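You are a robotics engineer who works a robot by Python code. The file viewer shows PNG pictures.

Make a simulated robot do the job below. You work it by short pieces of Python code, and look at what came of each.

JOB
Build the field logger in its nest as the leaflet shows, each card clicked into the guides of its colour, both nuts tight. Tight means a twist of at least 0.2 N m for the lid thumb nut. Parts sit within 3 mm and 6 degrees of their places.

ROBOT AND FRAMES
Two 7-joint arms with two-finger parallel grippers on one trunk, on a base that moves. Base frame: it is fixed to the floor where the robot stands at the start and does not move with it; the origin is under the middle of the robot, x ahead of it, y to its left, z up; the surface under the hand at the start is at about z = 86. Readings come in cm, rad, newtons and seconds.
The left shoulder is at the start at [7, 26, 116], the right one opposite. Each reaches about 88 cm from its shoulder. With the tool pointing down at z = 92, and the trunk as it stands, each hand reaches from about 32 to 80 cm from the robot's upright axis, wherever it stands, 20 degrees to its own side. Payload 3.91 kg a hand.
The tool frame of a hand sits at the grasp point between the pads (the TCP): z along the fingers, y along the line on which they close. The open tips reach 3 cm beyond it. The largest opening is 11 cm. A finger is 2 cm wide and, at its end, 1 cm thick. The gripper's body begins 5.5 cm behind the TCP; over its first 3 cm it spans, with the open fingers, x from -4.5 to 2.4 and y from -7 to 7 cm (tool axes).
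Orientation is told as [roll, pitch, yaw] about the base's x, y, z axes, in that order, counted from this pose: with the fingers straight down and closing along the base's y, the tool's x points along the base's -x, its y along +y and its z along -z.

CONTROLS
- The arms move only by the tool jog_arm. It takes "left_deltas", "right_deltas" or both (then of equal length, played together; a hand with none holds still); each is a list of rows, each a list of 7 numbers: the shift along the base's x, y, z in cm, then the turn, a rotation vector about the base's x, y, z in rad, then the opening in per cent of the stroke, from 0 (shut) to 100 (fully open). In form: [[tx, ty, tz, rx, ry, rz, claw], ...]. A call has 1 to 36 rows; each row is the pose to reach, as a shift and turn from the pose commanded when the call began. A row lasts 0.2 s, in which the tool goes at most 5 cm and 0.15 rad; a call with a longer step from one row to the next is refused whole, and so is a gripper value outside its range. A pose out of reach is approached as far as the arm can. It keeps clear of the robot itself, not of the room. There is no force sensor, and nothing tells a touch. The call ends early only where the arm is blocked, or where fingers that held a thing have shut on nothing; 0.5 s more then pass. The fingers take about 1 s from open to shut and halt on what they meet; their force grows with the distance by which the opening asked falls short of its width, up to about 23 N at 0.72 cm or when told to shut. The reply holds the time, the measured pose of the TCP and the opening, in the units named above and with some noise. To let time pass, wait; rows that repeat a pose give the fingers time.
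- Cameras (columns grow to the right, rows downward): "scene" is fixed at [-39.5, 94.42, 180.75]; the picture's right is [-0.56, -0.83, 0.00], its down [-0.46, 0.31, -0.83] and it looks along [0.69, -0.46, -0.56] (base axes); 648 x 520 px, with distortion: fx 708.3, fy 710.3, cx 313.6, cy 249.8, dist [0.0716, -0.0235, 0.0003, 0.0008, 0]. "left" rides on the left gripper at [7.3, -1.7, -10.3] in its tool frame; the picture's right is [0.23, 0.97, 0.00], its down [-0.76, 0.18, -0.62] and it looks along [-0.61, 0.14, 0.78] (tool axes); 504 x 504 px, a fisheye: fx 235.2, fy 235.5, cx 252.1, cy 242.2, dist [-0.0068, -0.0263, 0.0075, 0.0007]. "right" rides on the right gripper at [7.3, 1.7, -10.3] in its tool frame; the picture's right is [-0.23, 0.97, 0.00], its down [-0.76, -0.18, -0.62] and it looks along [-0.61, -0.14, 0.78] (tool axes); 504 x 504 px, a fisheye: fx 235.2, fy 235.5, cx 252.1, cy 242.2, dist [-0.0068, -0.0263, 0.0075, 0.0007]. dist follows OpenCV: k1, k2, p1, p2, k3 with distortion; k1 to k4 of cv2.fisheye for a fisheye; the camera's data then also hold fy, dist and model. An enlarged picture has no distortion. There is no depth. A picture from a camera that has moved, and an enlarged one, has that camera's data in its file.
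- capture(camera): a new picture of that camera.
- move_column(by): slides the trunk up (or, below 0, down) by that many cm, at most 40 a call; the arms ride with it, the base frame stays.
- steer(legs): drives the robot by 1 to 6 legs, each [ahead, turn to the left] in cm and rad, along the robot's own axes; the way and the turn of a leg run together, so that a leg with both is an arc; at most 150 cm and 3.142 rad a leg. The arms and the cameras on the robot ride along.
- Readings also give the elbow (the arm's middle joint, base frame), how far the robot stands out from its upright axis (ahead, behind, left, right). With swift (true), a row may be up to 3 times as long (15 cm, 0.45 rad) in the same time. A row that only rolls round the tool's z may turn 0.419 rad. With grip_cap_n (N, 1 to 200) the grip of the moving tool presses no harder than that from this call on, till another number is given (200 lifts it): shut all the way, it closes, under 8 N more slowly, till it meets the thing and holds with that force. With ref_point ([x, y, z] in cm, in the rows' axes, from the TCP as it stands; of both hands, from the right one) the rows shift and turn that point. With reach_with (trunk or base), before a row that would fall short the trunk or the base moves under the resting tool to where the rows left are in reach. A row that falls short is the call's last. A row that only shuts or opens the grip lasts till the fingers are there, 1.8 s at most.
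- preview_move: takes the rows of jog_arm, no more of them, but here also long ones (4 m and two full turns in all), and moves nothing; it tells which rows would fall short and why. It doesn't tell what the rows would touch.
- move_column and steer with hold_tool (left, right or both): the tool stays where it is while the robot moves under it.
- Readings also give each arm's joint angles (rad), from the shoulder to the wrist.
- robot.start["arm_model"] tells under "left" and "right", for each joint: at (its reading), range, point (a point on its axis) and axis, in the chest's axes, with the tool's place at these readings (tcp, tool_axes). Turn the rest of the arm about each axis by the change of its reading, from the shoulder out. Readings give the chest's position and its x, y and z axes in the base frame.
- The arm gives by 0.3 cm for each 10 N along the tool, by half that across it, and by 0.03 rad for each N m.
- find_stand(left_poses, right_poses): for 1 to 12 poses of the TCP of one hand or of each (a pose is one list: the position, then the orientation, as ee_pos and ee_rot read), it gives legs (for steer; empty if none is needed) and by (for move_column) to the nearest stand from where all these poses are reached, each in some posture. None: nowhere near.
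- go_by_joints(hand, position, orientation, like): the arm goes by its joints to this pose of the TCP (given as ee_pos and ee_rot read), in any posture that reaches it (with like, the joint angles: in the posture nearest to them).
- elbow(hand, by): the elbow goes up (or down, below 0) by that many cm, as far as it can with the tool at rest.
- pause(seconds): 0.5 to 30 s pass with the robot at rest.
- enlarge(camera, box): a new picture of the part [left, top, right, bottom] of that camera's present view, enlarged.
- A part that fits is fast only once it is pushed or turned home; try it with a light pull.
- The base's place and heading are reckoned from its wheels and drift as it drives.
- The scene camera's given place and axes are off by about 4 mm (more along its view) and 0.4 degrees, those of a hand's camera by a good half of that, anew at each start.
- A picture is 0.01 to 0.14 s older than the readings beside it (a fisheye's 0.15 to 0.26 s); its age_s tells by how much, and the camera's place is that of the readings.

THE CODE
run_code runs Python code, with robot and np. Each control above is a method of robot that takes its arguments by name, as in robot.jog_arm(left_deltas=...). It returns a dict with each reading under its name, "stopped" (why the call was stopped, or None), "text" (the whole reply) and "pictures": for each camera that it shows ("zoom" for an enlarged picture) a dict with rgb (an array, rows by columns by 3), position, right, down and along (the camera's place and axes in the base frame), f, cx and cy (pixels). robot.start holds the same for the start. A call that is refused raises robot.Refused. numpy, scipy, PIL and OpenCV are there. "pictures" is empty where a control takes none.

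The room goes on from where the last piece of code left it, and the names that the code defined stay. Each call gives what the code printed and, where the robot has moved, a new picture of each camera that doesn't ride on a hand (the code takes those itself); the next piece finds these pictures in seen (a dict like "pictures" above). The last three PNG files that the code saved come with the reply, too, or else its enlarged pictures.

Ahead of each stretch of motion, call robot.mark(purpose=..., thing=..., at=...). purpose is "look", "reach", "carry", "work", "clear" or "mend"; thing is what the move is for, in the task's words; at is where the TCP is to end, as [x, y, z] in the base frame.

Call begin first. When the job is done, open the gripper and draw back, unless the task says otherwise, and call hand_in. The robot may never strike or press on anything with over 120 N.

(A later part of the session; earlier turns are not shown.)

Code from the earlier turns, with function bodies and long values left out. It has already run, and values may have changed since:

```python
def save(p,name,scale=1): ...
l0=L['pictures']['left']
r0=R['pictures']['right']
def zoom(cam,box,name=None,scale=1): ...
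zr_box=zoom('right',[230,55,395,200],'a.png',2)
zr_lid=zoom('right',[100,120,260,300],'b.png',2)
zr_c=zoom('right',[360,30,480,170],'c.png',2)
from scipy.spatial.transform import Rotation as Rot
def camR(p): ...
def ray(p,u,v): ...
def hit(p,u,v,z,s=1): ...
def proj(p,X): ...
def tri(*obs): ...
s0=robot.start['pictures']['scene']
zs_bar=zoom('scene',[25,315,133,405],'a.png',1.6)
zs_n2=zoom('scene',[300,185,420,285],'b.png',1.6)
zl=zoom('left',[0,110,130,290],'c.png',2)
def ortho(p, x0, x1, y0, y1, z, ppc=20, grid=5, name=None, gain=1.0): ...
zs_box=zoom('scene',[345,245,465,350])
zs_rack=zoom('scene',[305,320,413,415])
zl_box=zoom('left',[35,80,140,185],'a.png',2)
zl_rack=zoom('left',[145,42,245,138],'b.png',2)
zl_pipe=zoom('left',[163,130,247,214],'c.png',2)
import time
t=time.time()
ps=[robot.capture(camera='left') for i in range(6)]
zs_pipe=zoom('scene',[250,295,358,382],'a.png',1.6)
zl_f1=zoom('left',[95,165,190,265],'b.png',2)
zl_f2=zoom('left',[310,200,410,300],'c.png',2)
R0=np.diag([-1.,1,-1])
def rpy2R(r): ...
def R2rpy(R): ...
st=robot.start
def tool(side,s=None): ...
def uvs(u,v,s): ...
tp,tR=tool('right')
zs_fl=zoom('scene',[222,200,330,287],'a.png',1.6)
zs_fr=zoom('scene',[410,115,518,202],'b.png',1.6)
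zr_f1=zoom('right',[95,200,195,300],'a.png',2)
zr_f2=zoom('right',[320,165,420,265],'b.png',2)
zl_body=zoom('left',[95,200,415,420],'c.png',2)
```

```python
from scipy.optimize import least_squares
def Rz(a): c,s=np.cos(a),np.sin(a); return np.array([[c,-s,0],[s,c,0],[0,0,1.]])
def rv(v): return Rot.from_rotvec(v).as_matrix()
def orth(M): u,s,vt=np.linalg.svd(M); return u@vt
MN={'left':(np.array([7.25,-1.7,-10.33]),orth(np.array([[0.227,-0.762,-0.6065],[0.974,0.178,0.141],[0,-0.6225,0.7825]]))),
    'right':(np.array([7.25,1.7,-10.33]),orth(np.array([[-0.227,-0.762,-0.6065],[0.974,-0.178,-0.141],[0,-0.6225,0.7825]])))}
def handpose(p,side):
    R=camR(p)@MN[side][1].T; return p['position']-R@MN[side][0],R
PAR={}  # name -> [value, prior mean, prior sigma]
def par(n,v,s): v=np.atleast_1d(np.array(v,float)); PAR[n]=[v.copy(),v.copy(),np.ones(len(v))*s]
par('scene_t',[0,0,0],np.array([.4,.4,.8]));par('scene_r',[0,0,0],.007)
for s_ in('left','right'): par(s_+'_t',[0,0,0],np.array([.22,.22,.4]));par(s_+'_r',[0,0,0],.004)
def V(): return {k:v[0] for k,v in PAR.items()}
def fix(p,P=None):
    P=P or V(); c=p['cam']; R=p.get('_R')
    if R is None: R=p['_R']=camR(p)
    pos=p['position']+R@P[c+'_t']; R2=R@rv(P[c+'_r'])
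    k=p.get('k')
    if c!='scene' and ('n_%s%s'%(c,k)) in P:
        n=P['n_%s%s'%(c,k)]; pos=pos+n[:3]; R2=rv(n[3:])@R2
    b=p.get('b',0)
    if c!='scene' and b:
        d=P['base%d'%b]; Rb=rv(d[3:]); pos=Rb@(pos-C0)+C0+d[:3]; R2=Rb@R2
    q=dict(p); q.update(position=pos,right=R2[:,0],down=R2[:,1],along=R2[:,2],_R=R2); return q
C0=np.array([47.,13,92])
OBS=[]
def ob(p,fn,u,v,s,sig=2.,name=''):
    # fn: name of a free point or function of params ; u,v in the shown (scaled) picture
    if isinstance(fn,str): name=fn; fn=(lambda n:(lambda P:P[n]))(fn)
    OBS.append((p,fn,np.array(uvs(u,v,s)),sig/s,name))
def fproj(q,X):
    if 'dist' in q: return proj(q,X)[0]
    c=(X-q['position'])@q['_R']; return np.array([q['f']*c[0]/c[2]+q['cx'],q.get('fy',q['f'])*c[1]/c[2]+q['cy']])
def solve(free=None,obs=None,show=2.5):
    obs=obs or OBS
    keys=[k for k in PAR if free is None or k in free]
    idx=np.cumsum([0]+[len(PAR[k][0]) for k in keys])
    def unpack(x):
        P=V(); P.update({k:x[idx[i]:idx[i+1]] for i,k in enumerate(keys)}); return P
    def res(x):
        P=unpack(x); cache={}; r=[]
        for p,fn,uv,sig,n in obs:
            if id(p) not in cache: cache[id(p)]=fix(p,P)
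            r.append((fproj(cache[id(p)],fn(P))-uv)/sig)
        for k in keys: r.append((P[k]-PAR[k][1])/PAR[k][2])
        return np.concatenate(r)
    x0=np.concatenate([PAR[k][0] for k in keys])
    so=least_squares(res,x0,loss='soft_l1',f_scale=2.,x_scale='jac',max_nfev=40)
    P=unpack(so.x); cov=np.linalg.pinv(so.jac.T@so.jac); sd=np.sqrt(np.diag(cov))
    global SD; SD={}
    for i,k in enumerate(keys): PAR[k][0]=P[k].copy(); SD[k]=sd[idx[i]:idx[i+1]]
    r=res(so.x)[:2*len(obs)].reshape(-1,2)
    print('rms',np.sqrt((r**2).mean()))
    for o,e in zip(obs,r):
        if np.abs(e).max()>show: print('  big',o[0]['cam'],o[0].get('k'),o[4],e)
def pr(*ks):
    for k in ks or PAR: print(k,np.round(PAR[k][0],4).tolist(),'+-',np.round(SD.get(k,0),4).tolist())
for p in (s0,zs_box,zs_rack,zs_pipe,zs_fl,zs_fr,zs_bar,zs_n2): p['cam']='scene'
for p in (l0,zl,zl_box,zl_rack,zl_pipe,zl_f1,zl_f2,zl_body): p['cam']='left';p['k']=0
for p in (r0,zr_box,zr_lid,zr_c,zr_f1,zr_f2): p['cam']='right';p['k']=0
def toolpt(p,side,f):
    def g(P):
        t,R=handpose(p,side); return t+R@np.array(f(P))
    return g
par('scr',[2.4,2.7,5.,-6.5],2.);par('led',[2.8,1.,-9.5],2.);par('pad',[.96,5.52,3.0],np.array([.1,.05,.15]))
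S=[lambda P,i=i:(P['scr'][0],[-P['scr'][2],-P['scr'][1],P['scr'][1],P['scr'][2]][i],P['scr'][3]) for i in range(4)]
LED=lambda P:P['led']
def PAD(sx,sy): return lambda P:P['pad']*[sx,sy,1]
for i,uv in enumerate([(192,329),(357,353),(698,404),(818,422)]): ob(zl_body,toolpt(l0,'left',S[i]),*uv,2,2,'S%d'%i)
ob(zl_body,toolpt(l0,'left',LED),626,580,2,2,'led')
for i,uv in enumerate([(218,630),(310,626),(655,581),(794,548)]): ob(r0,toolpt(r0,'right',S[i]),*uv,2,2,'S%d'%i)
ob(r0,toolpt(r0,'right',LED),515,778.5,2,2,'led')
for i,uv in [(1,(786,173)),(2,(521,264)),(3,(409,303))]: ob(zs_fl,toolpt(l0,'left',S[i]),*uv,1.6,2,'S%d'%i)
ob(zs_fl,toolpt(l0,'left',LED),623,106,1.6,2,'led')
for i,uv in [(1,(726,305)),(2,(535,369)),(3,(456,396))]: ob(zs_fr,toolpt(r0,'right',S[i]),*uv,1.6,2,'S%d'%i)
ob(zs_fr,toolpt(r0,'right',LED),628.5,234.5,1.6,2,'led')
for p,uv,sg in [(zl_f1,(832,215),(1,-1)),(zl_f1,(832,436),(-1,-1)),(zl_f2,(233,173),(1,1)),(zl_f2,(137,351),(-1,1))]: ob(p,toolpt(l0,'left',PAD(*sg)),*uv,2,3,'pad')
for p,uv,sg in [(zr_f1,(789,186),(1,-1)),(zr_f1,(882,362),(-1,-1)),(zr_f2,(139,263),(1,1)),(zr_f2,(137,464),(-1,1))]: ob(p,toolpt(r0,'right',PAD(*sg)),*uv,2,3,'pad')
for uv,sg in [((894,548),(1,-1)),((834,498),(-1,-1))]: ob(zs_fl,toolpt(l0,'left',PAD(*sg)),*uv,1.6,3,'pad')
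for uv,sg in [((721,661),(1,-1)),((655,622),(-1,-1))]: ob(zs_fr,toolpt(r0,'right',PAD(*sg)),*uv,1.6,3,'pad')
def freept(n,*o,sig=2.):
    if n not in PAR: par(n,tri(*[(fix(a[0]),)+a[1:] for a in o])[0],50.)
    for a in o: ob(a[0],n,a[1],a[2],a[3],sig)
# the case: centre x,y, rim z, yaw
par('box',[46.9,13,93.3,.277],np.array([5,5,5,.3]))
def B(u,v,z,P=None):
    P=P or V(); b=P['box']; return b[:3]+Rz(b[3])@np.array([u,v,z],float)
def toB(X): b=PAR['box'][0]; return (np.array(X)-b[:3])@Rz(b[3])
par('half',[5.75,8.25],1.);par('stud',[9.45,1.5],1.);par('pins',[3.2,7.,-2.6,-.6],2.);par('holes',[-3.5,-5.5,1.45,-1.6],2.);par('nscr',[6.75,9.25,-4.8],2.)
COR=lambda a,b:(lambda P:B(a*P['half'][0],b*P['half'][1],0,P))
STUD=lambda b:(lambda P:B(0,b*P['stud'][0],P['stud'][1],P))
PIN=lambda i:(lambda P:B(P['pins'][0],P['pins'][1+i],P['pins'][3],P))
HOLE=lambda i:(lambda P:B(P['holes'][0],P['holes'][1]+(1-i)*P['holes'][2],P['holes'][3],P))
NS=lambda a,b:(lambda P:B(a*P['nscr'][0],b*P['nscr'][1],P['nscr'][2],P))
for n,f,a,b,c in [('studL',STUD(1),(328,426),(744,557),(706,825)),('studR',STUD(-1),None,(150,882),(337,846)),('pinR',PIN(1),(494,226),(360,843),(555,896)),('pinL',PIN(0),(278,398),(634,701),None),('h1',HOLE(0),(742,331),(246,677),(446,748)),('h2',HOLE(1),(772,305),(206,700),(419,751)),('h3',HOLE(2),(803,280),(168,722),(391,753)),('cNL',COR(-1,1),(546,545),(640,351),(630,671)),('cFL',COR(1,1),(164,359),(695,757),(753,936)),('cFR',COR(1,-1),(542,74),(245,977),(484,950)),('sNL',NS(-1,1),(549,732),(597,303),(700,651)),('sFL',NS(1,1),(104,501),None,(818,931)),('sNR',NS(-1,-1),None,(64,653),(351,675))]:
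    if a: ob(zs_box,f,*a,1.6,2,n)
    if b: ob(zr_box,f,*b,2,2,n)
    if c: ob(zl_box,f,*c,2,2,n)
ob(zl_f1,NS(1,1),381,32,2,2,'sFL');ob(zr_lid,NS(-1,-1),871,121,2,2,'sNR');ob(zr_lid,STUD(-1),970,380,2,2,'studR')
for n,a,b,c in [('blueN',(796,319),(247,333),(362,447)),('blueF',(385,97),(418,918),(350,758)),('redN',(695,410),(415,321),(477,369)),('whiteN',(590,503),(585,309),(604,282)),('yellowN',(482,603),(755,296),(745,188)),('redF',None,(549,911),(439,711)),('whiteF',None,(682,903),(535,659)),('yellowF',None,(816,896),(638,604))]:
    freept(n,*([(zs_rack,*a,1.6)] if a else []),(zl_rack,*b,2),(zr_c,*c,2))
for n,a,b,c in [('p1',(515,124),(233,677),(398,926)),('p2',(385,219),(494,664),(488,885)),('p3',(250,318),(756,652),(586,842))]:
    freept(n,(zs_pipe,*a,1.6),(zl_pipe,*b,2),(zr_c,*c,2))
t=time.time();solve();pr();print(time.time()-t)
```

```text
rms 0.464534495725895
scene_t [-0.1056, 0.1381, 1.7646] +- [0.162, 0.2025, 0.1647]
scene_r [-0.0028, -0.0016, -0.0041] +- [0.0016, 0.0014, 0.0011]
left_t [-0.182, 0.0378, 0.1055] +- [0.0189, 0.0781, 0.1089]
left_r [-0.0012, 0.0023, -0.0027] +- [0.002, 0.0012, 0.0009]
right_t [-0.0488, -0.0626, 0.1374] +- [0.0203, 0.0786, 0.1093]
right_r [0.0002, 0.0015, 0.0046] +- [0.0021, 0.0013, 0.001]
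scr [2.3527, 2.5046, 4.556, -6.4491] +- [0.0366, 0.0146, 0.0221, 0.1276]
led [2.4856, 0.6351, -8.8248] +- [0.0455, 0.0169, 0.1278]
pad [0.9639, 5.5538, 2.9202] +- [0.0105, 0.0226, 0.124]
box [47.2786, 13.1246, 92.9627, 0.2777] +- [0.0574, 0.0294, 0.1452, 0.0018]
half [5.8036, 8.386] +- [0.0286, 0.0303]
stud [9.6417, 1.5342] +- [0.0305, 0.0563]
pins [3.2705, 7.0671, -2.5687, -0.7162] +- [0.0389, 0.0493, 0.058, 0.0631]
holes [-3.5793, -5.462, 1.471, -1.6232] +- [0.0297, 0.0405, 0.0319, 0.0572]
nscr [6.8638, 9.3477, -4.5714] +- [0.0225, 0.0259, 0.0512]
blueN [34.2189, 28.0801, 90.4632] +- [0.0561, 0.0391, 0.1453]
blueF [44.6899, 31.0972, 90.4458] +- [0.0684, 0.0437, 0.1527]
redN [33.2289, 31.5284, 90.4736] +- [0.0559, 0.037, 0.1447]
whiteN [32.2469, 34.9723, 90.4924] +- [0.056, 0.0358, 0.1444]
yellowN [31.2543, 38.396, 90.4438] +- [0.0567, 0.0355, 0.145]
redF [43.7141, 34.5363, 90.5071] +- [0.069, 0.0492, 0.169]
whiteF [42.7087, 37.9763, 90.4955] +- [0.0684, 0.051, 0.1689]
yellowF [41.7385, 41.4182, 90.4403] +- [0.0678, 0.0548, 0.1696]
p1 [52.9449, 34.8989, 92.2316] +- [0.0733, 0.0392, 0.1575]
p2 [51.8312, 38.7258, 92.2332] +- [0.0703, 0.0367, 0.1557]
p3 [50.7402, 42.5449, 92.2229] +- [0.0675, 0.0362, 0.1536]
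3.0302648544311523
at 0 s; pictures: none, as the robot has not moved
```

```python
K={'left':0,'right':0}; BASE=0
FULL={'scene':s0,'left':l0,'right':r0}
def tag(p,cam):
    p['cam']=cam
    if cam!='scene': p['k']=K[cam]; p['b']=BASE
    return p
def cap(cam,name=None,scale=2):
    p=tag(robot.capture(camera=cam)['pictures'][cam],cam); FULL[cam]=p
    if name: save(p,name,scale)
    return p
def bright(a,g): return (255*(a/255.)**(1/g)).astype(np.uint8)
def zoom(cam,box,name=None,scale=None,g=1.25):
    z=tag(robot.enlarge(camera=cam,box=[float(b) for b in box])['pictures']['zoom'],cam)
    if name: save(bright(z['rgb'],g),name,scale or (1.6 if cam=='scene' else 2))
    return z
def zat(cam,X,half,name=None,g=1.25):
    u,v=proj(fix(FULL[cam]),X)[0]; H,W=FULL[cam]['rgb'].shape[:2]; hv=half*H/W
    u=min(max(u,half),W-half); v=min(max(v,hv),H-hv)
    return zoom(cam,[round(u-half),round(v-hv),round(u+half),round(v+hv)],name,g=g)
zr_g=zat('right',B(0,2.3,-2),44,'a.png',1.5)
zs_g=zat('scene',B(0,2.3,-1),40,'b.png',1.5)
zr_t=zat('right',B(0,-5,-2),42,'c.png',1.5)
```

```text
at 0 s; pictures: a.png, b.png, c.png
```

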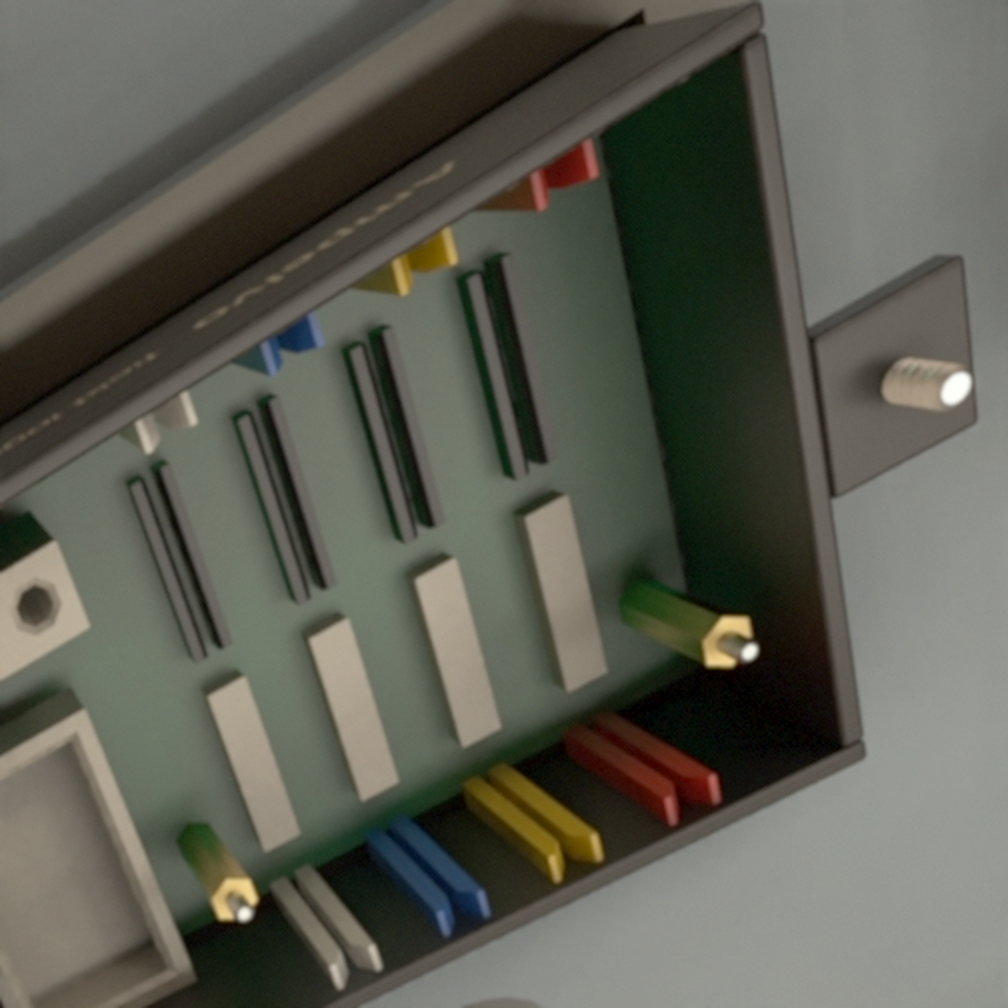

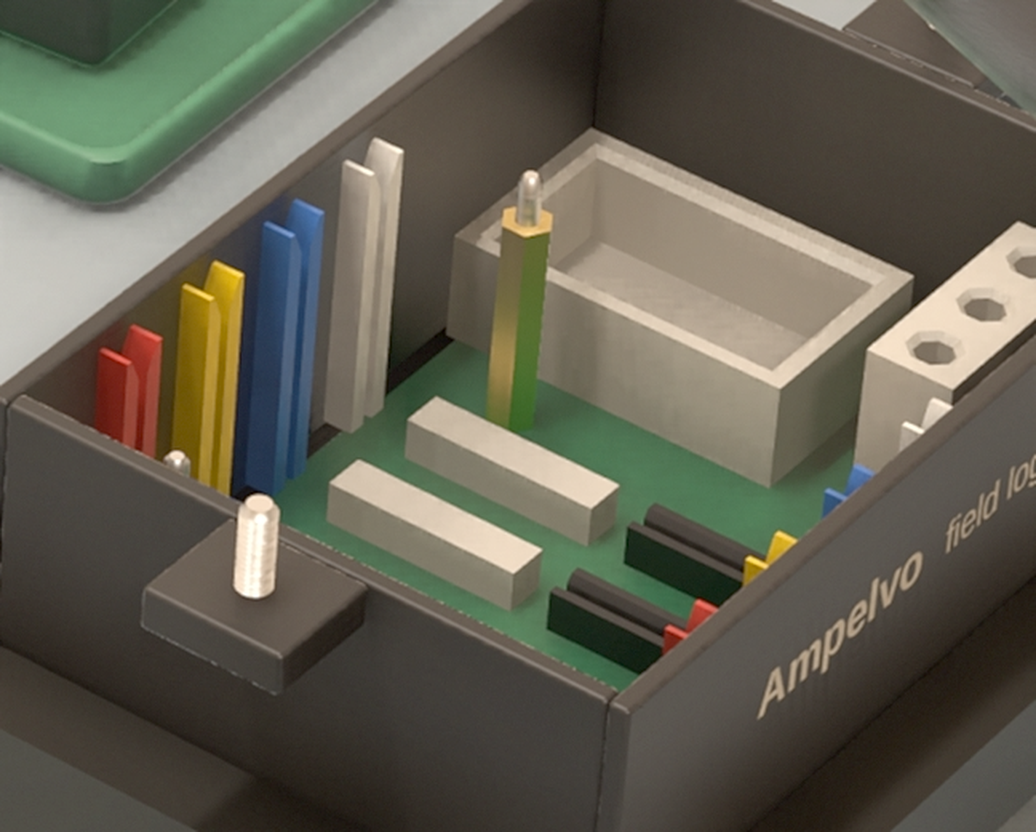

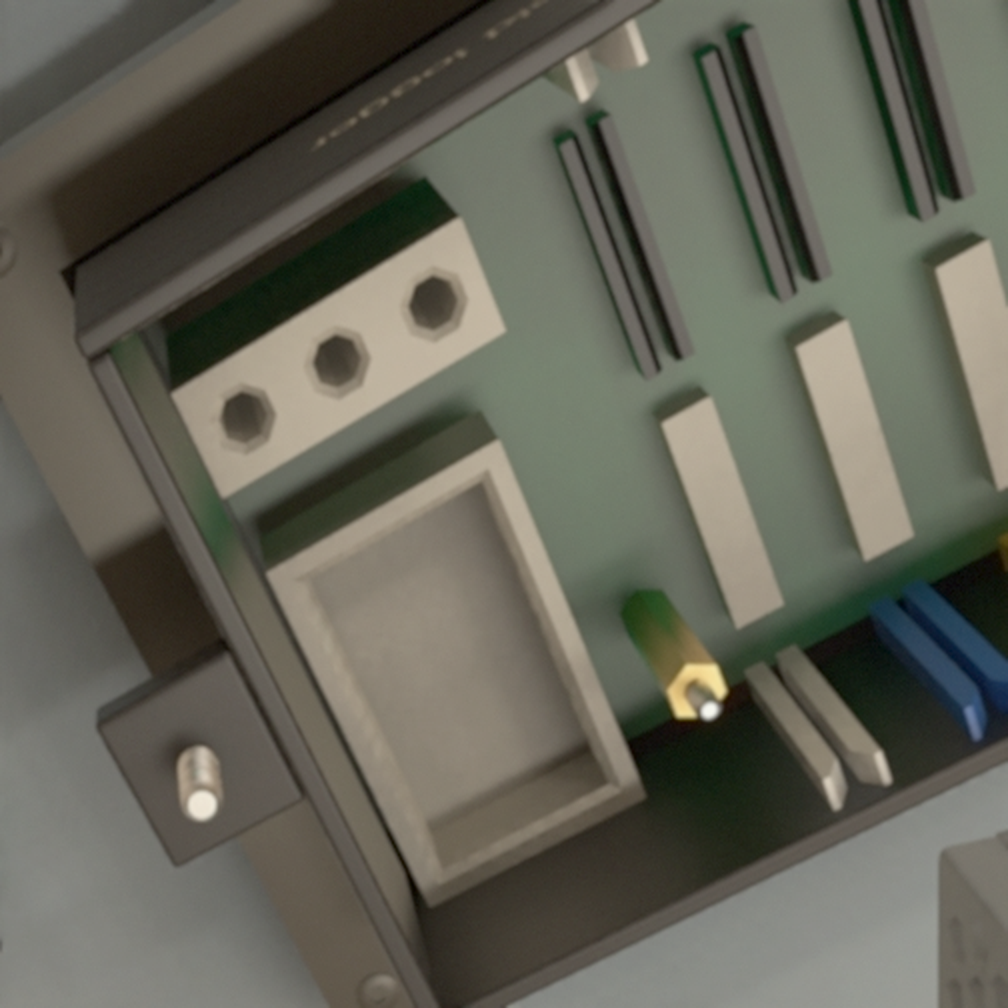

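```python
par('gd',[4.9,5.4,2.05,.37,-.8],1.)  # u of inner end, v of red, pitch, half gap at top, z
GD=lambda i,su,sv:(lambda P:B(su*P['gd'][0],P['gd'][1]-i*P['gd'][2]+sv*P['gd'][3],P['gd'][4],P))
def guides(p,s,far,near,sig=3):
    for su,L in((1,far),(-1,near)):
        for j,uv in enumerate(L):
            if uv: ob(p,GD(j//2,su,1-2*(j%2)),*uv,s,sig,'g%d_%d'%(su,j))
guides(zr_g,2,[(716,778),(673,797),(599,838),(557,856),(485,895),(445,912),(376,948),(338,964)],[(597,177),(543,208),(455,264),(405,293),(320,346),(273,374),(192,424),(149,451)])
guides(zs_g,1.6,[(131,361),(161,337),(213,298),(243,274),(294,235),(323,211),(374,173),(403,150)],[(666,626),(697,601),(747,557),(778,532),(827,488),(857,466),(904,422),(934,399)])
ob(zr_g,STUD(1),957,387,2,2,'studL');ob(zr_t,STUD(-1),202,804,2,2,'studR');ob(zs_g,STUD(1),259,502,1.6,2,'studL')
ob(zr_g,PIN(0),750,652,2,2,'pinL');ob(zr_g,PIN(1),244,913,2,2,'pinR');ob(zs_g,PIN(0),177,456,1.6,2,'pinL');ob(zs_g,PIN(1),531,175,1.6,2,'pinR')
for i,uv in enumerate([(436,303),(339,362),(247,418)]): ob(zr_t,HOLE(i),*uv,2,2,'h')
for i,uv in enumerate([(935,347),(984,304)]): ob(zs_g,HOLE(i),*uv,1.6,2,'h')
solve();pr('box','gd','pins','holes','stud','half')
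def T(*o): return tri(*[(fix(a[0]),)+a[1:] for a in o])
def H(p,u,v,z,s=None): return hit(fix(p),u,v,z,s or (1.6 if p['cam']=='scene' else 2))
for n,a,b in [('trayNL',(780,389),(499,441)),('trayNR',(914,277),(267,570)),('trayFL',(454,236),(648,799)),('trayFR',(593,128),(428,908)),('inNL',(779,371),(486,471)),('inNR',(882,279),(298,577)),('trayNLbot',(771,487),(481,412)),('postR',(527,221),(696,691)),('keyNL',(592,508),(709,396)),('keyNLbot',(591,544),(703,386))]:
    X,e=T((zs_g,*a,1.6),(zr_t,*b,2));print(n,toB(X),X[2],e)
print('ear',toB(T((zs_g,280,655,1.6),(zr_g,962,257,2))[0]))
print('wall inner',toB(H(zr_g,742,45,PAR['box'][0][2])),toB(H(zr_g,840,744,PAR['box'][0][2])))
for c in ('blue','red','white','yellow'):
    a,b=PAR[c+'N'][0],PAR[c+'F'][0];print(c,(a+b)/2,toB((a+b)/2),np.linalg.norm(a-b),np.arctan2(*(b-a)[[1,0]]))
print('bluetab',toB(T((zs_rack,648,175,1.6),(zl_rack,281,591,2))[0]),toB(T((zs_rack,554,125,1.6),(zl_rack,320,729,2))[0]),toB(T((zs_rack,622,198,1.6),(zl_rack,325,589,2))[0]))
print('flap',toB(T((zs_pipe,884,321,1.6),(zl_rack,871,85,2))[0]),toB(T((zs_pipe,877,570,1.6),(zl_rack,890,245,2))[0]),toB(T((zs_pipe,681,399,1.6),(l0,666,42,2))[0]))
print('table',T((zs_pipe,141,569,1.6),(zl_pipe,914,580,2)),T((zs_box,56,571,1.6),(zl_f1,490,43,2)),'racktop',T((zs_rack,457,768,1.6),(zl_rack,846,260,2)))
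print('bar',H(zs_bar,517,250,86.8),H(zs_bar,491,569,86.8))
print('nut1',T((zoom('scene',[450,190,558,280]),593,342,1.6),(zr_f1,367,266,2)),'nut2',T((zs_n2,444,226,1.6),(zl_body,55,305,2)))
```

```text
rms 0.5117060625671548
box [47.2378, 13.1167, 92.9305, 0.2778] +- [0.0504, 0.0255, 0.1422, 0.0013]
gd [5.0227, 5.5805, 2.1919, 0.3969, -0.3792] +- [0.0119, 0.0218, 0.0093, 0.01, 0.0403]
pins [3.2842, 7.0572, -2.5858, -0.7257] +- [0.0209, 0.0267, 0.0302, 0.0458]
holes [-3.5749, -5.4426, 1.4782, -1.5933] +- [0.0165, 0.0202, 0.0157, 0.0458]
stud [9.6464, 1.5669] +- [0.019, 0.0455]
half [5.804, 8.3805] +- [0.0282, 0.0296]
trayNL [-0.975 -3.797 -3.624] 89.3070106293667 [0.001, 0.001]
trayNR [-1.026 -7.726 -3.587] 89.34395570891692 [0.02, 0.02]
trayFL [ 5.392 -3.773 -3.61 ] 89.3200502351 [0.005, 0.005]
trayFR [ 5.356 -7.799 -3.615] 89.31555971956548 [0.009, 0.009]
inNL [-0.707 -4.144 -3.584] 89.3460451820949 [0.017, 0.017]
inNR [-0.674 -7.34  -3.589] 89.341997804908 [0.036, 0.036]
trayNLbot [-0.99  -3.803 -5.614] 87.3166808509153 [0.016, 0.016]
postR [ 3.293 -2.605 -1.651] 91.27957109061818 [0.011, 0.011]
keyNL [ 0.383 -0.621 -4.865] 88.06515243551668 [0.012, 0.012]
keyNLbot [ 0.357 -0.584 -5.541] 87.38992985912465 [0.028, 0.028]
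ear [-1.242 10.68  -0.049]
wall inner [-5.555  8.064  0.   ] [5.405 7.979 0.   ]
blue [39.429 29.581 90.425] [-2.993 17.975 -2.506] 10.905544551264002 0.2796692718153059
red [38.446 33.024 90.456] [-2.995 21.555 -2.475] 10.912109615819178 0.27844021290360765
white [37.453 36.467 90.458] [-3.005 25.139 -2.473] 10.889648927276696 0.27892253105450054
yellow [36.473 39.902 90.404] [-3.005 28.71  -2.527] 10.917527930626727 0.280224637214841
bluetab [-4.258 17.567 -1.199] [-1.723 17.46  -1.304] [-4.263 18.54  -1.198]
flap [-7.584 31.783 12.641] [-7.459 31.712  6.92 ] [-8.435 38.166 15.655]
table (array([51.496, 44.836, 86.12 ]), [0.015, 0.015]) (array([51.932, 25.008, 86.04 ]), [0.018, 0.018]) racktop (array([29.887, 39.888, 87.841]), [0.008, 0.008])
bar [73.914 73.275 86.8  ] [64.912 76.819 86.8  ]
nut1 (array([ 55.907, -27.035,  87.65 ]), [0.009, 0.009]) nut2 (array([79.293,  4.001, 90.336]), [0.039, 0.039])
at 0 s; pictures: 043_zoom.png
```

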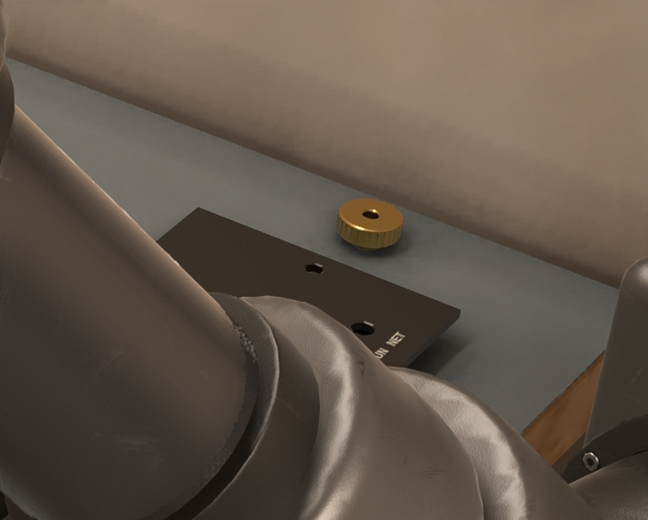

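```python
from scipy.spatial.transform import Slerp
CMD={s_:[ (handpose(p,s_)[0]+tool(s_)[0])/2, R0.copy(), 11.0] for s_,p in(('left',l0),('right',r0))}
LOG=[]
def Ry_(yaw,tilt=0.,roll=0.):
    # tool down, yawed; tilt about the closing axis, roll about tool x
    return Rz(yaw)@R0@rv([0,tilt,0])@rv([roll,0,0])
def plan(side,wps,v=3.5,w=.13,acc=1.3,blend=3.,start=None):
    p0,Rc,o0=start or CMD[side]
    Ps=[np.array(p0,float)];Rs=[Rc];Os=[o0]
    for wp in wps:
        wp=list(wp)+[None]*(3-len(wp))
        Ps.append(Ps[-1] if wp[0] is None else np.array(wp[0],float));Rs.append(Rs[-1] if wp[1] is None else wp[1]);Os.append(Os[-1] if wp[2] is None else wp[2])
    n=len(Ps)-1; N=200
    s=np.linspace(0,n,n*N+1); P=np.stack([np.interp(s,range(n+1),[p[i] for p in Ps]) for i in range(3)],1)
    for i in range(1,n):
        la,lb=np.linalg.norm(Ps[i]-Ps[i-1]),np.linalg.norm(Ps[i+1]-Ps[i])
        bl=blend[i-1] if hasattr(blend,'__len__') else blend
        if min(la,lb)<1e-3 or bl<=0: continue
        fa,fb=min(.5,bl/la),min(.5,bl/lb); ia,ib=int(round((i-fa)*N)),int(round((i+fb)*N))
        t=np.linspace(0,1,ib-ia+1)[:,None]; P[ia:ib+1]=(1-t)**2*P[ia]+2*t*(1-t)*Ps[i]+t**2*P[ib]
    sl=Slerp(range(n+1),Rot.from_matrix(Rs)); RR=sl(s)
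    dc=np.maximum(np.linalg.norm(np.diff(P,axis=0),axis=1)/v,(RR[1:]*RR[:-1].inv()).magnitude()/w)+1e-9
    c=np.r_[0,np.cumsum(dc)]; a=acc/v
    m=1
    while True:
        j=np.arange(m); stp=np.minimum(1,np.minimum((j+.7)*a,(m-j-.4)*a))
        if stp.sum()>=c[-1]: break
        m+=1
    cc=np.cumsum(stp)/stp.sum()*c[-1]; ss=np.clip(np.interp(cc,c,s),0,n)
    return [(np.array([np.interp(x,s,P[:,i]) for i in range(3)]),sl(x).as_matrix(),Os[min(n,int(np.ceil(x-1e-6)) or 1)]) for x in ss]
def rows(side,poses):
    p0,Rc,_=CMD[side]
    return [[*map(float,p-p0),*map(float,Rot.from_matrix(R@Rc.T).as_rotvec()),float(np.clip(o/11*100,0,100))] for p,R,o in poses]
def report(side):
    t,R=tool(side); c=CMD[side]
    print('%s t=%.1f pos'%(side,st['clock']),t,'box',toB(t),'err',t-c[0],'rerr',np.round(Rot.from_matrix(R@c[1].T).as_rotvec(),4).tolist(),'open',st[side+'_opening'],'q',st[side+'_joint angles'],'elb',st[side+'_elbow'],'chest',st['chest position'][2])
def play(quiet=False,**kw):
    global st
    ps={k:kw.pop(k) for k in('left','right') if k in kw}
    m=max(len(p) for p in ps.values()); ps={k:p+[p[-1]]*(m-len(p)) for k,p in ps.items()}
    for i in range(0,m,36):
        st=robot.jog_arm(**{k+'_deltas':rows(k,p[i:i+36]) for k,p in ps.items()},**kw)
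        for k,p in ps.items(): CMD[k]=list(p[min(m,i+36)-1])
        for k in K: K[k]+=1
        LOG.append(({k:list(v) for k,v in CMD.items()},{k:v for k,v in st.items() if k!='pictures'}))
        if st['stopped']: print('STOPPED',st['text']); break
    if not quiet:
        for k in ps: report(k)
    return st
def mv(side,wps,quiet=False,cap_n=None,**kw):
    return play(quiet,**{side:plan(side,wps,**kw)},**({'grip_cap_n':cap_n} if cap_n else {}))
def grip(side,o,cap_n=None,n=1):
    c=CMD[side]; return play(**{side:[(c[0],c[1],o)]*n},**({'grip_cap_n':cap_n} if cap_n else {}))
def prev(side,poses): print(robot.preview_move(**{side+'_deltas':rows(side,poses)})['text'])
def mark(purpose,thing,at): robot.mark(purpose=purpose,thing=thing,at=[float(round(a,2)) for a in at])
YB=PAR['box'][0][3]; RC=Ry_(YB-np.pi/2)
def card(c): return (PAR[c+'N'][0]+PAR[c+'F'][0])/2
def Z(p,z): return np.array([p[0],p[1],z])
prev('left',[(Z(card('white'),102),RC,4.2),(Z(card('white'),93.5),RC,4.2),(Z(card('white'),103),RC,4.2),(Z(B(0,-1,0),103),RC,4.2),(Z(B(0,-1,0),94),RC,4.2)])
bar_l=[69.4,75,89.2,0,0,-.375]; barn=[*B(3.28,2.24,0)[:2],94.5,0,0,YB-np.pi/2]
pl=[[*PAR['p3'][0][:2],94,0,0,YB-np.pi/2],[*B(-3.57,-6.9,0)[:2],96,0,0,YB-np.pi/2]]
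rr=[[84,.5,89.3,0,0,0],[75,-14,92,0,0,0],[55.9,-27,89.3,0,0,0],[*B(0,9.6,0)[:2],97,0,0,YB],[*B(0,-9.6,0)[:2],97,0,0,YB]]
for kw in [dict(left_poses=[bar_l]),dict(left_poses=[bar_l,barn]+pl),dict(right_poses=rr),dict(left_poses=[bar_l,barn]+pl,right_poses=rr)]:
    print(robot.find_stand(**{k:[[float(a) for a in p] for p in v] for k,v in kw.items()})['text'])
```

```text
left hand would fall short: row 4, 5 (row 4: joint 2, 5 at its end (1 is at the shoulder); short by 9.3 cm and 0.0 rad; the last pose is in reach with the trunk moved by 15.0 cm; with reach_with the robot looks for a place from which the rows are in reach)
legs: [[0.0, 0.588], [27.04, 0.0], [0.0, -0.588]]
by: 0.0
legs: [[0.0, 0.464], [16.77, 0.0], [0.0, -0.464]]
by: 0.0
legs: [[0.0, 0.464], [16.77, 0.0], [0.0, -0.202]]
by: 0.0
legs: None
by: None
at 0 s; pictures: scene
```

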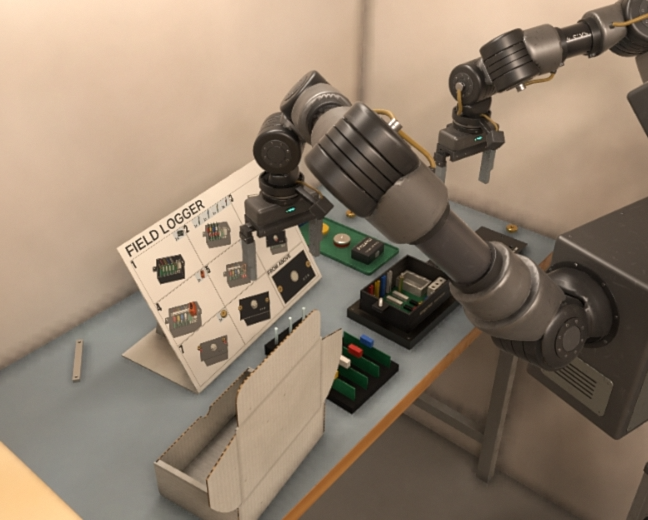

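```python
AM={s_:{k:np.array(v,float) for k,v in robot.start['arm_model'][s_].items()} for s_ in('left','right')}
def rod(a,t):
    Kx=np.array([[0,-a[2],a[1]],[a[2],0,-a[0]],[-a[1],a[0],0]]); return np.eye(3)+np.sin(t)*Kx+(1-np.cos(t))*Kx@Kx
def fk(side,q):
    m=AM[side];R=np.eye(3);t=np.zeros(3);pts=[];axs=[]
    for i in range(7):
        a=m['axis'][i]/np.linalg.norm(m['axis'][i]);p=m['point'][i]
        pts.append(R@p+t);axs.append(R@a)
        Ri=rod(a,q[i]-m['at'][i]); t=t+R@(p-Ri@p);R=R@Ri
    return R@m['tcp']+t,R@orth(m['tool_axes'].T),np.array(pts),np.array(axs)
def ik(side,p,R,q0,stand=(0,0,0,116.08),it=80,center=True):
    c=np.array([stand[0],stand[1],stand[3]]);Rb=Rz(stand[2]);p=Rb.T@(np.array(p)-c);R=Rb.T@R
    lo,hi=AM[side]['range'].T;q=np.clip(np.array(q0,float),lo,hi)
    for k in range(it):
        t,Rq,pts,axs=fk(side,q)
        e=np.r_[(p-t)/30,Rot.from_matrix(R@Rq.T).as_rotvec()]
        J=np.vstack([np.cross(axs,t-pts).T/30,axs.T]);Jp=J.T@np.linalg.inv(J@J.T+1e-3*np.eye(6))
        dq=Jp@e
        if center and k<it-10:
            g=np.exp(-(q-lo)/.2)-np.exp(-(hi-q)/.2); dq+=(np.eye(7)-Jp@J)@g*.15
        dq*=min(1,.3/max(1e-9,abs(dq).max()));q=np.clip(q+dq,lo,hi)
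    t,Rq,pts,axs=fk(side,q)
    err=np.linalg.norm(p-t)+20*Rot.from_matrix(R@Rq.T).magnitude()
    return q,err,np.minimum(q-lo,hi-q).min(),Rb@pts[3]+c
def chk(side,name,p,R,stand,q0=None):
    q,e,m,el=ik(side,p,R,st[side+'_joint angles'] if q0 is None else q0,stand)
    print('  %-5s %-9s err %.2f margin %.2f'%(side,name,e,m),np.round(q,2),np.round(el));return q
for h in (116,124,131,138):
    print(h);q=None
    for n,p in [('white',Z(card('white'),93.5)),('yellow',Z(card('yellow'),93.5)),('blue hi',Z(card('blue'),102)),('slotW hi',Z(B(0,-1,0),101)),('slotW',Z(B(0,-1,0),94)),('pipe hi',Z(B(-3.6,-6.9,0),101))]:
        q=chk('left',n,p,RC,(0,0,0,h),q)
for stand in [(0,0,.28,116),(0,0,.5,116),(0,0,.5,126),(8,3,.5,122)]:
    print(stand);q=None
    for n,p in [('slotW',Z(B(0,-1,0),94)),('blue hi',Z(card('blue'),102)),('yellow',Z(card('yellow'),93.5)),('yellow hi',Z(card('yellow'),101)),('p3',Z(PAR['p3'][0],94)),('nut2',[84,.5,89.3]),('batt',[75,-14,93]),('nut1',[56,-27,89.3])]:
        q=chk('right',n,p,Ry_(YB+np.pi/2),stand,q)
```

```text
116
  left  white     err 0.00 margin 0.14 [-0.76  2.3   0.52  2.37 -0.95  0.1   1.56] [ 27.  53. 133.]
  left  yellow    err 0.00 margin 0.16 [-0.66  2.23  0.39  2.36 -0.95  0.11  1.44] [ 24.  55. 133.]
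  left  blue hi   err 0.00 margin 0.14 [-0.71  2.42  0.85  2.35 -1.08  0.37  1.77] [ 28.  49. 137.]
  left  slotW hi  err 12.85 margin 0.00 [-1.13  2.57  1.34  1.97 -1.33  0.35  1.91] [ 38.  44. 129.]
  left  slotW     err 14.89 margin 0.00 [-1.15  2.57  1.22  1.99 -1.21  0.21  1.93] [ 38.  44. 129.]
  left  pipe hi   err 20.69 margin 0.00 [-1.15  2.57  1.4   1.99 -1.31  0.34  2.09] [ 38.  44. 129.]
124
  left  white     err 0.00 margin 0.16 [-0.99  2.35  0.44  2.3  -0.79 -0.11  1.51] [ 32.  52. 137.]
  left  yellow    err 0.00 margin 0.22 [-0.92  2.27  0.34  2.29 -0.79 -0.1   1.39] [ 29.  54. 137.]
  left  blue hi   err 0.00 margin 0.12 [-0.91  2.45  0.76  2.36 -0.99  0.12  1.77] [ 32.  48. 141.]
  left  slotW hi  err 15.37 margin 0.00 [-1.15  2.57  1.19  1.99 -1.18  0.19  1.94] [ 38.  44. 137.]
  left  slotW     err 19.91 margin 0.00 [-1.15  2.57  1.02  1.99 -1.02  0.06  1.94] [ 38.  44. 136.]
  left  pipe hi   err 23.38 margin 0.00 [-1.15  2.57  1.25  2.03 -1.17  0.17  2.12] [ 38.  44. 137.]
131
  left  white     err 1.35 margin 0.00 [-1.15  2.46  0.31  2.2  -0.55 -0.23  1.46] [ 36.  49. 141.]
  left  yellow    err 0.00 margin 0.02 [-1.13  2.36  0.26  2.19 -0.56 -0.22  1.34] [ 33.  52. 140.]
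  left  blue hi   err 0.00 margin 0.06 [-1.07  2.5   0.66  2.31 -0.87 -0.07  1.74] [ 36.  47. 144.]
  left  slotW hi  err 19.91 margin 0.00 [-1.15  2.57  1.02  1.99 -1.02  0.06  1.94] [ 38.  44. 143.]
  left  slotW     err 26.27 margin 0.00 [-1.15  2.57  0.88  1.96 -0.87 -0.06  1.92] [ 38.  45. 143.]
  left  pipe hi   err 27.67 margin 0.00 [-1.15  2.57  1.1   2.03 -1.04  0.03  2.11] [ 38.  44. 143.]
138
  left  white     err 13.20 margin 0.00 [-1.15  2.57  0.17  2.09 -0.3  -0.3   1.44] [ 37.  46. 148.]
  left  yellow    err 11.82 margin 0.00 [-1.15  2.52  0.11  2.07 -0.27 -0.28  1.34] [ 36.  48. 148.]
  left  blue hi   err 4.29 margin 0.00 [-1.15  2.57  0.5   2.21 -0.67 -0.2   1.68] [ 38.  45. 149.]
  left  slotW hi  err 26.27 margin 0.00 [-1.15  2.57  0.88  1.96 -0.87 -0.06  1.92] [ 38.  45. 150.]
  left  slotW     err 33.99 margin 0.00 [-1.15  2.57  0.77  1.93 -0.73 -0.17  1.89] [ 38.  45. 149.]
  left  pipe hi   err 33.57 margin 0.00 [-1.15  2.57  0.97  2.01 -0.91 -0.11  2.1 ] [ 38.  44. 150.]
(0, 0, 0.28, 116)
  right slotW     err 37.64 margin 0.00 [ 2.54 -0.4  -2.57  1.71  0.55  0.8  -3.  ] [ 30.  -1. 143.]
  right blue hi   err 27.80 margin 0.00 [ 2.51 -0.4  -2.57  1.21  0.81  0.98 -3.  ] [ 31.  -1. 142.]
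  right yellow    err 37.56 margin 0.00 [ 2.13 -0.4  -2.57  0.78  0.71  1.07 -3.  ] [ 39.   1. 132.]
  right yellow hi err 32.89 margin 0.00 [ 2.24 -0.4  -2.57  0.75  0.78  1.15 -3.  ] [ 37.   0. 135.]
  right p3        err 43.65 margin 0.00 [ 1.67 -0.4  -2.57  0.13  0.06  1.6  -3.  ] [ 42.   2. 117.]
  right nut2      err 52.26 margin 0.00 [ 1.56 -0.1  -2.57  0.04  0.11  1.95 -3.  ] [ 48.  -7. 113.]
  right batt      err 23.73 margin 0.00 [ 1.48  0.22 -2.57  0.03  1.18  1.84 -3.  ] [ 51. -19. 110.]
  right nut1      err 51.21 margin 0.00 [ 1.75  0.36 -2.57  1.24  1.47  2.01 -1.66] [ 52. -24. 120.]
(0, 0, 0.5, 116)
  right slotW     err 34.00 margin 0.00 [ 2.45 -0.29 -2.57  1.99  0.04  0.52 -3.  ] [ 34.   3. 142.]
  right blue hi   err 25.38 margin 0.00 [ 2.59 -0.4  -2.57  1.5   0.61  0.91 -3.  ] [ 28.   4. 144.]
  right yellow    err 29.60 margin 0.00 [ 2.21 -0.4  -2.57  1.02  0.57  1.01 -3.  ] [ 36.   9. 134.]
  right yellow hi err 24.87 margin 0.00 [ 2.33 -0.4  -2.57  1.02  0.65  1.09 -3.  ] [ 34.   8. 138.]
  right p3        err 29.52 margin 0.00 [ 1.65 -0.4  -2.57  0.1   0.13  1.68 -3.  ] [ 41.  11. 116.]
  right nut2      err 48.60 margin 0.00 [ 1.65  0.23 -2.57  0.33  0.18  1.79 -3.  ] [ 55.  -8. 116.]
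  right batt      err 16.68 margin 0.00 [ 1.52  0.54 -2.57  0.24  1.47  2.01 -2.88] [ 56. -19. 112.]
  right nut1      err 55.90 margin 0.00 [ 1.8   0.68 -2.57  1.53  1.47  2.01 -1.5 ] [ 56. -25. 120.]
(0, 0, 0.5, 126)
  right slotW     err 38.83 margin 0.00 [ 2.24 -0.36 -2.57  1.93  0.05  0.41 -3.  ] [ 37.   7. 146.]
  right blue hi   err 30.36 margin 0.00 [ 2.4  -0.4  -2.57  1.49  0.48  0.8  -3.  ] [ 33.   7. 150.]
  right yellow    err 35.66 margin 0.00 [ 1.99 -0.4  -2.57  0.91  0.51  0.98 -3.  ] [ 39.  10. 137.]
  right yellow hi err 31.13 margin 0.00 [ 2.16 -0.4  -2.57  1.01  0.55  1.   -3.  ] [ 37.   9. 143.]
  right p3        err 33.67 margin 0.00 [ 1.64 -0.36 -2.57  0.41  0.02  1.41 -3.  ] [ 42.  10. 126.]
  right nut2      err 52.63 margin 0.00 [ 1.53  0.21 -2.57  0.33  0.13  1.69 -3.  ] [ 54.  -7. 122.]
  right batt      err 19.43 margin 0.00 [ 1.19  0.44 -2.57  0.03  1.47  2.01 -3.  ] [ 53. -17. 110.]
  right nut1      err 64.29 margin 0.00 [ 1.55  0.45 -2.57  1.3   1.47  2.01 -1.29] [ 56. -16. 123.]
(8, 3, 0.5, 122)
  right slotW     err 21.59 margin 0.00 [ 2.19 -0.08 -2.56  2.22 -0.42  0.04 -3.  ] [ 52.   3. 142.]
  right blue hi   err 22.67 margin 0.00 [ 2.61 -0.4  -2.57  1.76  0.39  0.63 -3.  ] [ 36.   7. 150.]
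  right yellow    err 31.62 margin 0.00 [ 2.28 -0.4  -2.57  1.34  0.36  0.74 -3.  ] [ 43.  11. 142.]
  right yellow hi err 27.53 margin 0.00 [ 2.46 -0.4  -2.57  1.38  0.45  0.8  -3.  ] [ 39.   9. 147.]
  right p3        err 35.34 margin 0.00 [ 1.99 -0.4  -2.57  0.79  0.69  1.1  -3.  ] [ 47.  13. 133.]
  right nut2      err 68.09 margin 0.00 [ 2.27 -0.06 -2.57  1.78  0.    0.8  -3.  ] [ 51.   2. 144.]
  right batt      err 65.25 margin 0.00 [ 2.39  0.39 -2.57  1.86 -0.37  0.78 -3.  ] [ 56. -15. 146.]
  right nut1      err 46.62 margin 0.00 [ 2.04  1.56 -2.32  2.32 -1.36 -0.19 -3.  ] [ 48. -48. 121.]
at 0 s; pictures: none, as the robot has not moved
```

```python
zs_lf=zoom('scene',[100,150,340,410],'a.png')
zs_ct=zoom('scene',[120,290,400,520],'b.png')
zl_w=zoom('left',[230,0,504,300],'c.png')
```

```text
at 0 s; pictures: a.png, b.png, c.png
```

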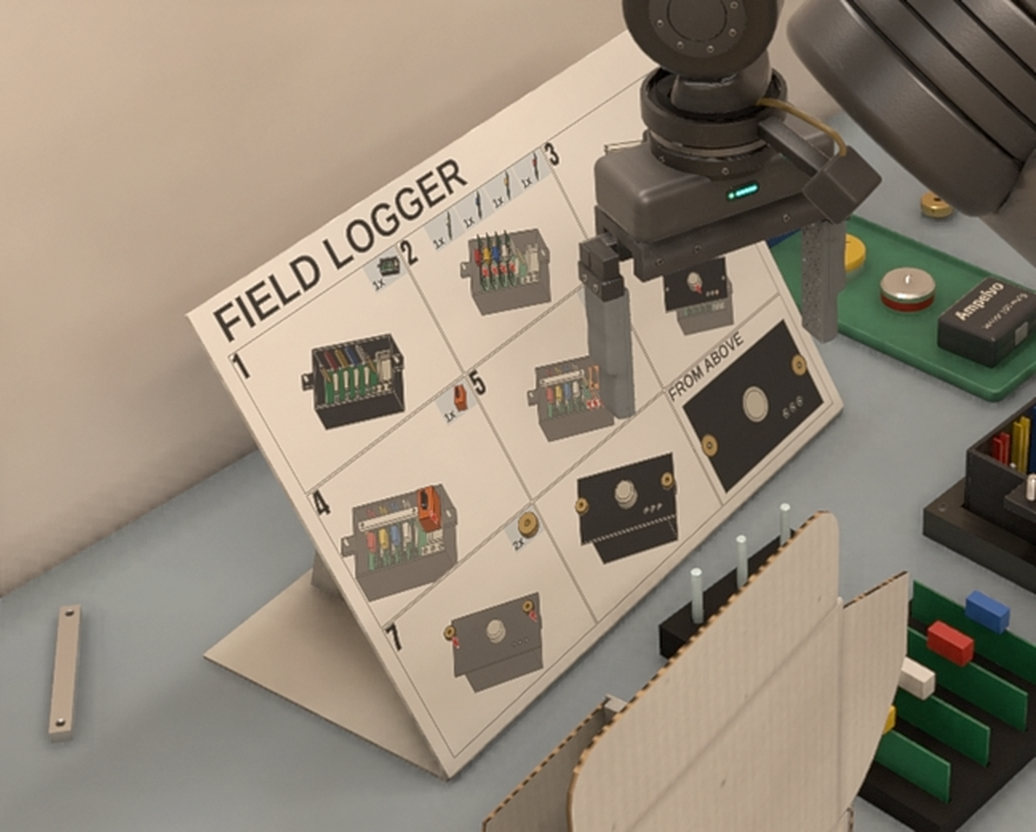

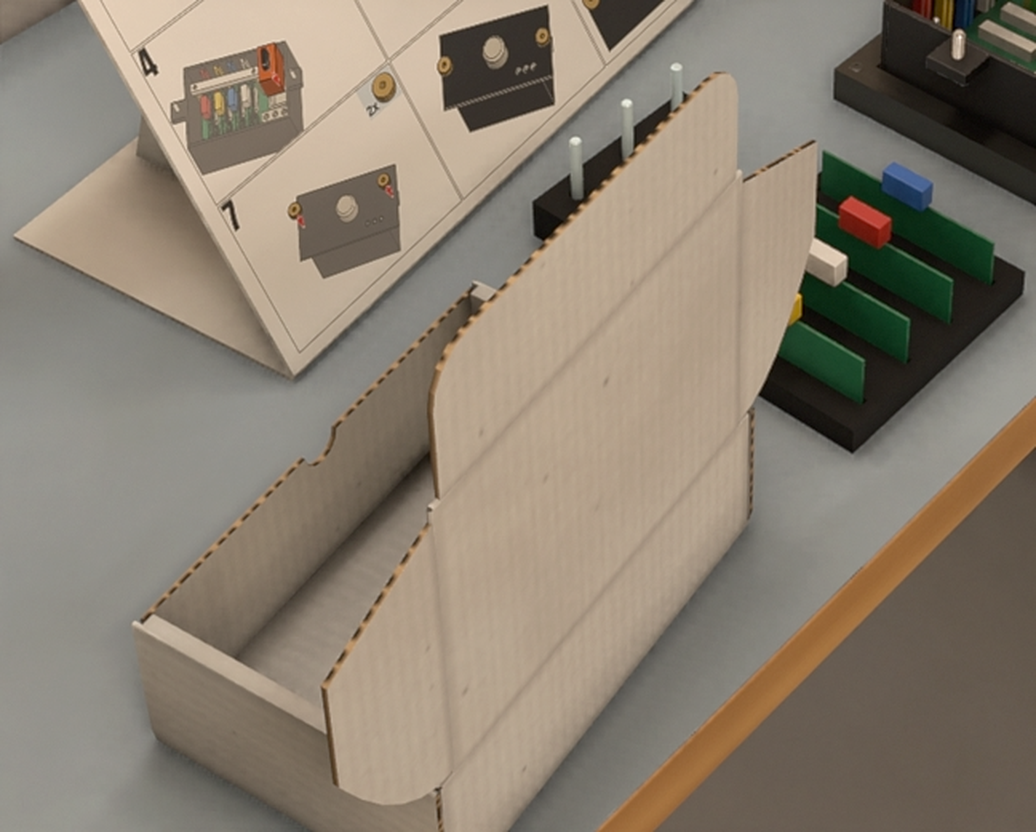

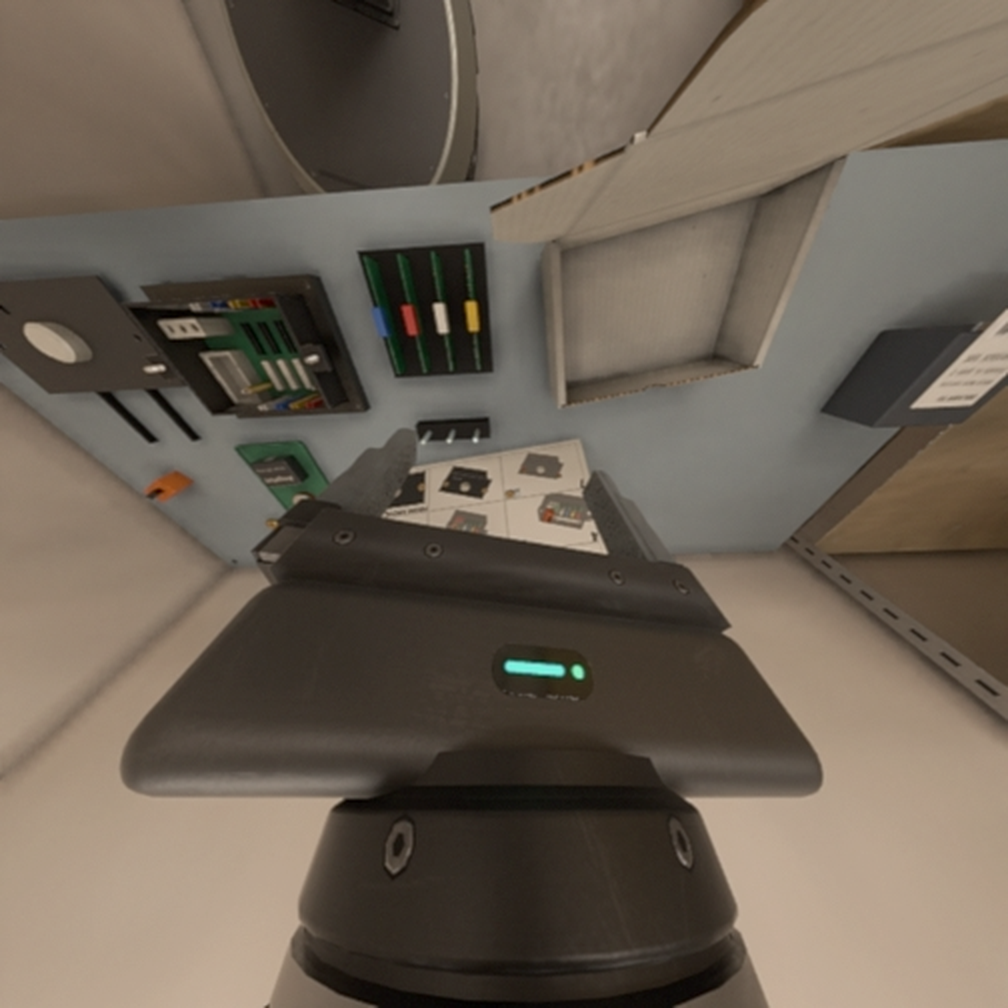

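```python
a=T((zs_lf,449,775,1.6),(zl_body,629,149,2));b=T((zs_lf,527,522,1.6),(zl_body,499,251,2));c=T((zs_lf,710,445,1.6),(zl_f1,872,639,2),(zr_f2,969,385,2));d=T((zs_lf,306,492,1.6),(zl_f2,273,712,2))
print(a,b,c,d)
PP=np.array([a[0],b[0],c[0],d[0]]);cen=PP.mean(0);nn=np.linalg.svd(PP-cen)[2][2];print(nn)
def onplane(p,u,v,s,c,n):
    o,d=ray(fix(p),*uvs(u,v,s));return o+d*((c-o)@n)/(d@n)
LF=[onplane(zs_lf,*uv,1.6,cen,nn) for uv in[(449,775),(188,313),(843,410)]];LF.append(LF[1]+LF[2]-LF[0]);print(LF)
print('foot',H(zs_lf,204,657,86.1))
c1=T((zs_pipe,681,399,1.6),(l0,666,42,2))[0];b1=H(zs_ct,750,518,86);b2=H(zs_ct,158,740,86);f1=T((zs_pipe,884,321,1.6),(zl_rack,871,85,2))[0]
print(c1,b1,b2,f1)
n2=np.cross(c1-b1,f1-c1);n2/=np.linalg.norm(n2);print(n2)
CT=[onplane(zs_ct,*uv,1.6,c1,n2) for uv in[(815,141),(735,78),(710,74),(450,348),(433,378),(325,685),(335,783)]];print(np.array(CT))
print('edge',H(zs_ct,1036,400,86),H(zs_ct,598,832,86),'back',H(zs_lf,0,598,86),H(zs_lf,250,450,86))
print('base',[H(r0,*uv,25) for uv in[(430,138),(315,40),(570,30)]],'leg',H(s0,487,480,0,1))
print('trunk',[onplane(s0,*uv,1,np.array([0,17.,0]),np.array([0,1.,0])) for uv in[(527,372),(617,438),(556,237),(648,280)]])
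print('book',H(l0,928,358,86),H(l0,945,287,86),'shelf',H(l0,908,545,86))
```

```text
(array([48.86 , 60.036, 86.805]), [0.011, 0.011]) (array([58.089, 49.689, 94.027]), [0.06, 0.06]) (array([62.532, 34.465, 90.521]), [0.028, 0.044, 0.041]) (array([ 57.401,  62.843, 102.498]), [0.076, 0.076])
[ 0.793  0.353 -0.496]
[array([48.875, 60.038, 86.801]), array([ 62.367,  66.04 , 112.666]), array([65.547, 21.983, 86.393]), array([ 79.039,  27.985, 112.258])]
foot [66.437 67.704 86.1  ]
[ 28.658  47.506 108.585] [29.444 46.138 86.   ] [33.309 74.129 86.   ] [ 31.227  41.601 105.571]
[0.918 0.396 0.008]
[[ 31.131  41.82  105.764]
 [ 28.423  47.944 113.885]
 [ 27.677  49.647 115.36 ]
 [ 21.097  64.945 114.375]
 [ 20.702  65.874 113.766]
 [ 18.055  72.208 104.535]
 [ 18.068  72.288  99.096]]
edge [27.862 30.22  86.   ] [19.085 60.834 86.   ] back [78.6  76.22 86.  ] [84.275 57.567 86.   ]
base [array([27.042, -7.17 , 25.   ]), array([ -6.363, -23.986,  25.   ]), array([ 8.276, 25.636, 25.   ])] leg [ 49.146 -28.553   0.   ]
trunk [array([13.319, 17.   , 97.573]), array([-3.486, 17.   , 98.125]), array([ 13.721,  17.   , 123.693]), array([ -0.624,  17.   , 124.968])]
book [34.89  97.047 86.   ] [25.515 94.362 86.   ] shelf [ 63.266 122.842  86.   ]
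at 0 s; pictures: none, as the robot has not moved
```

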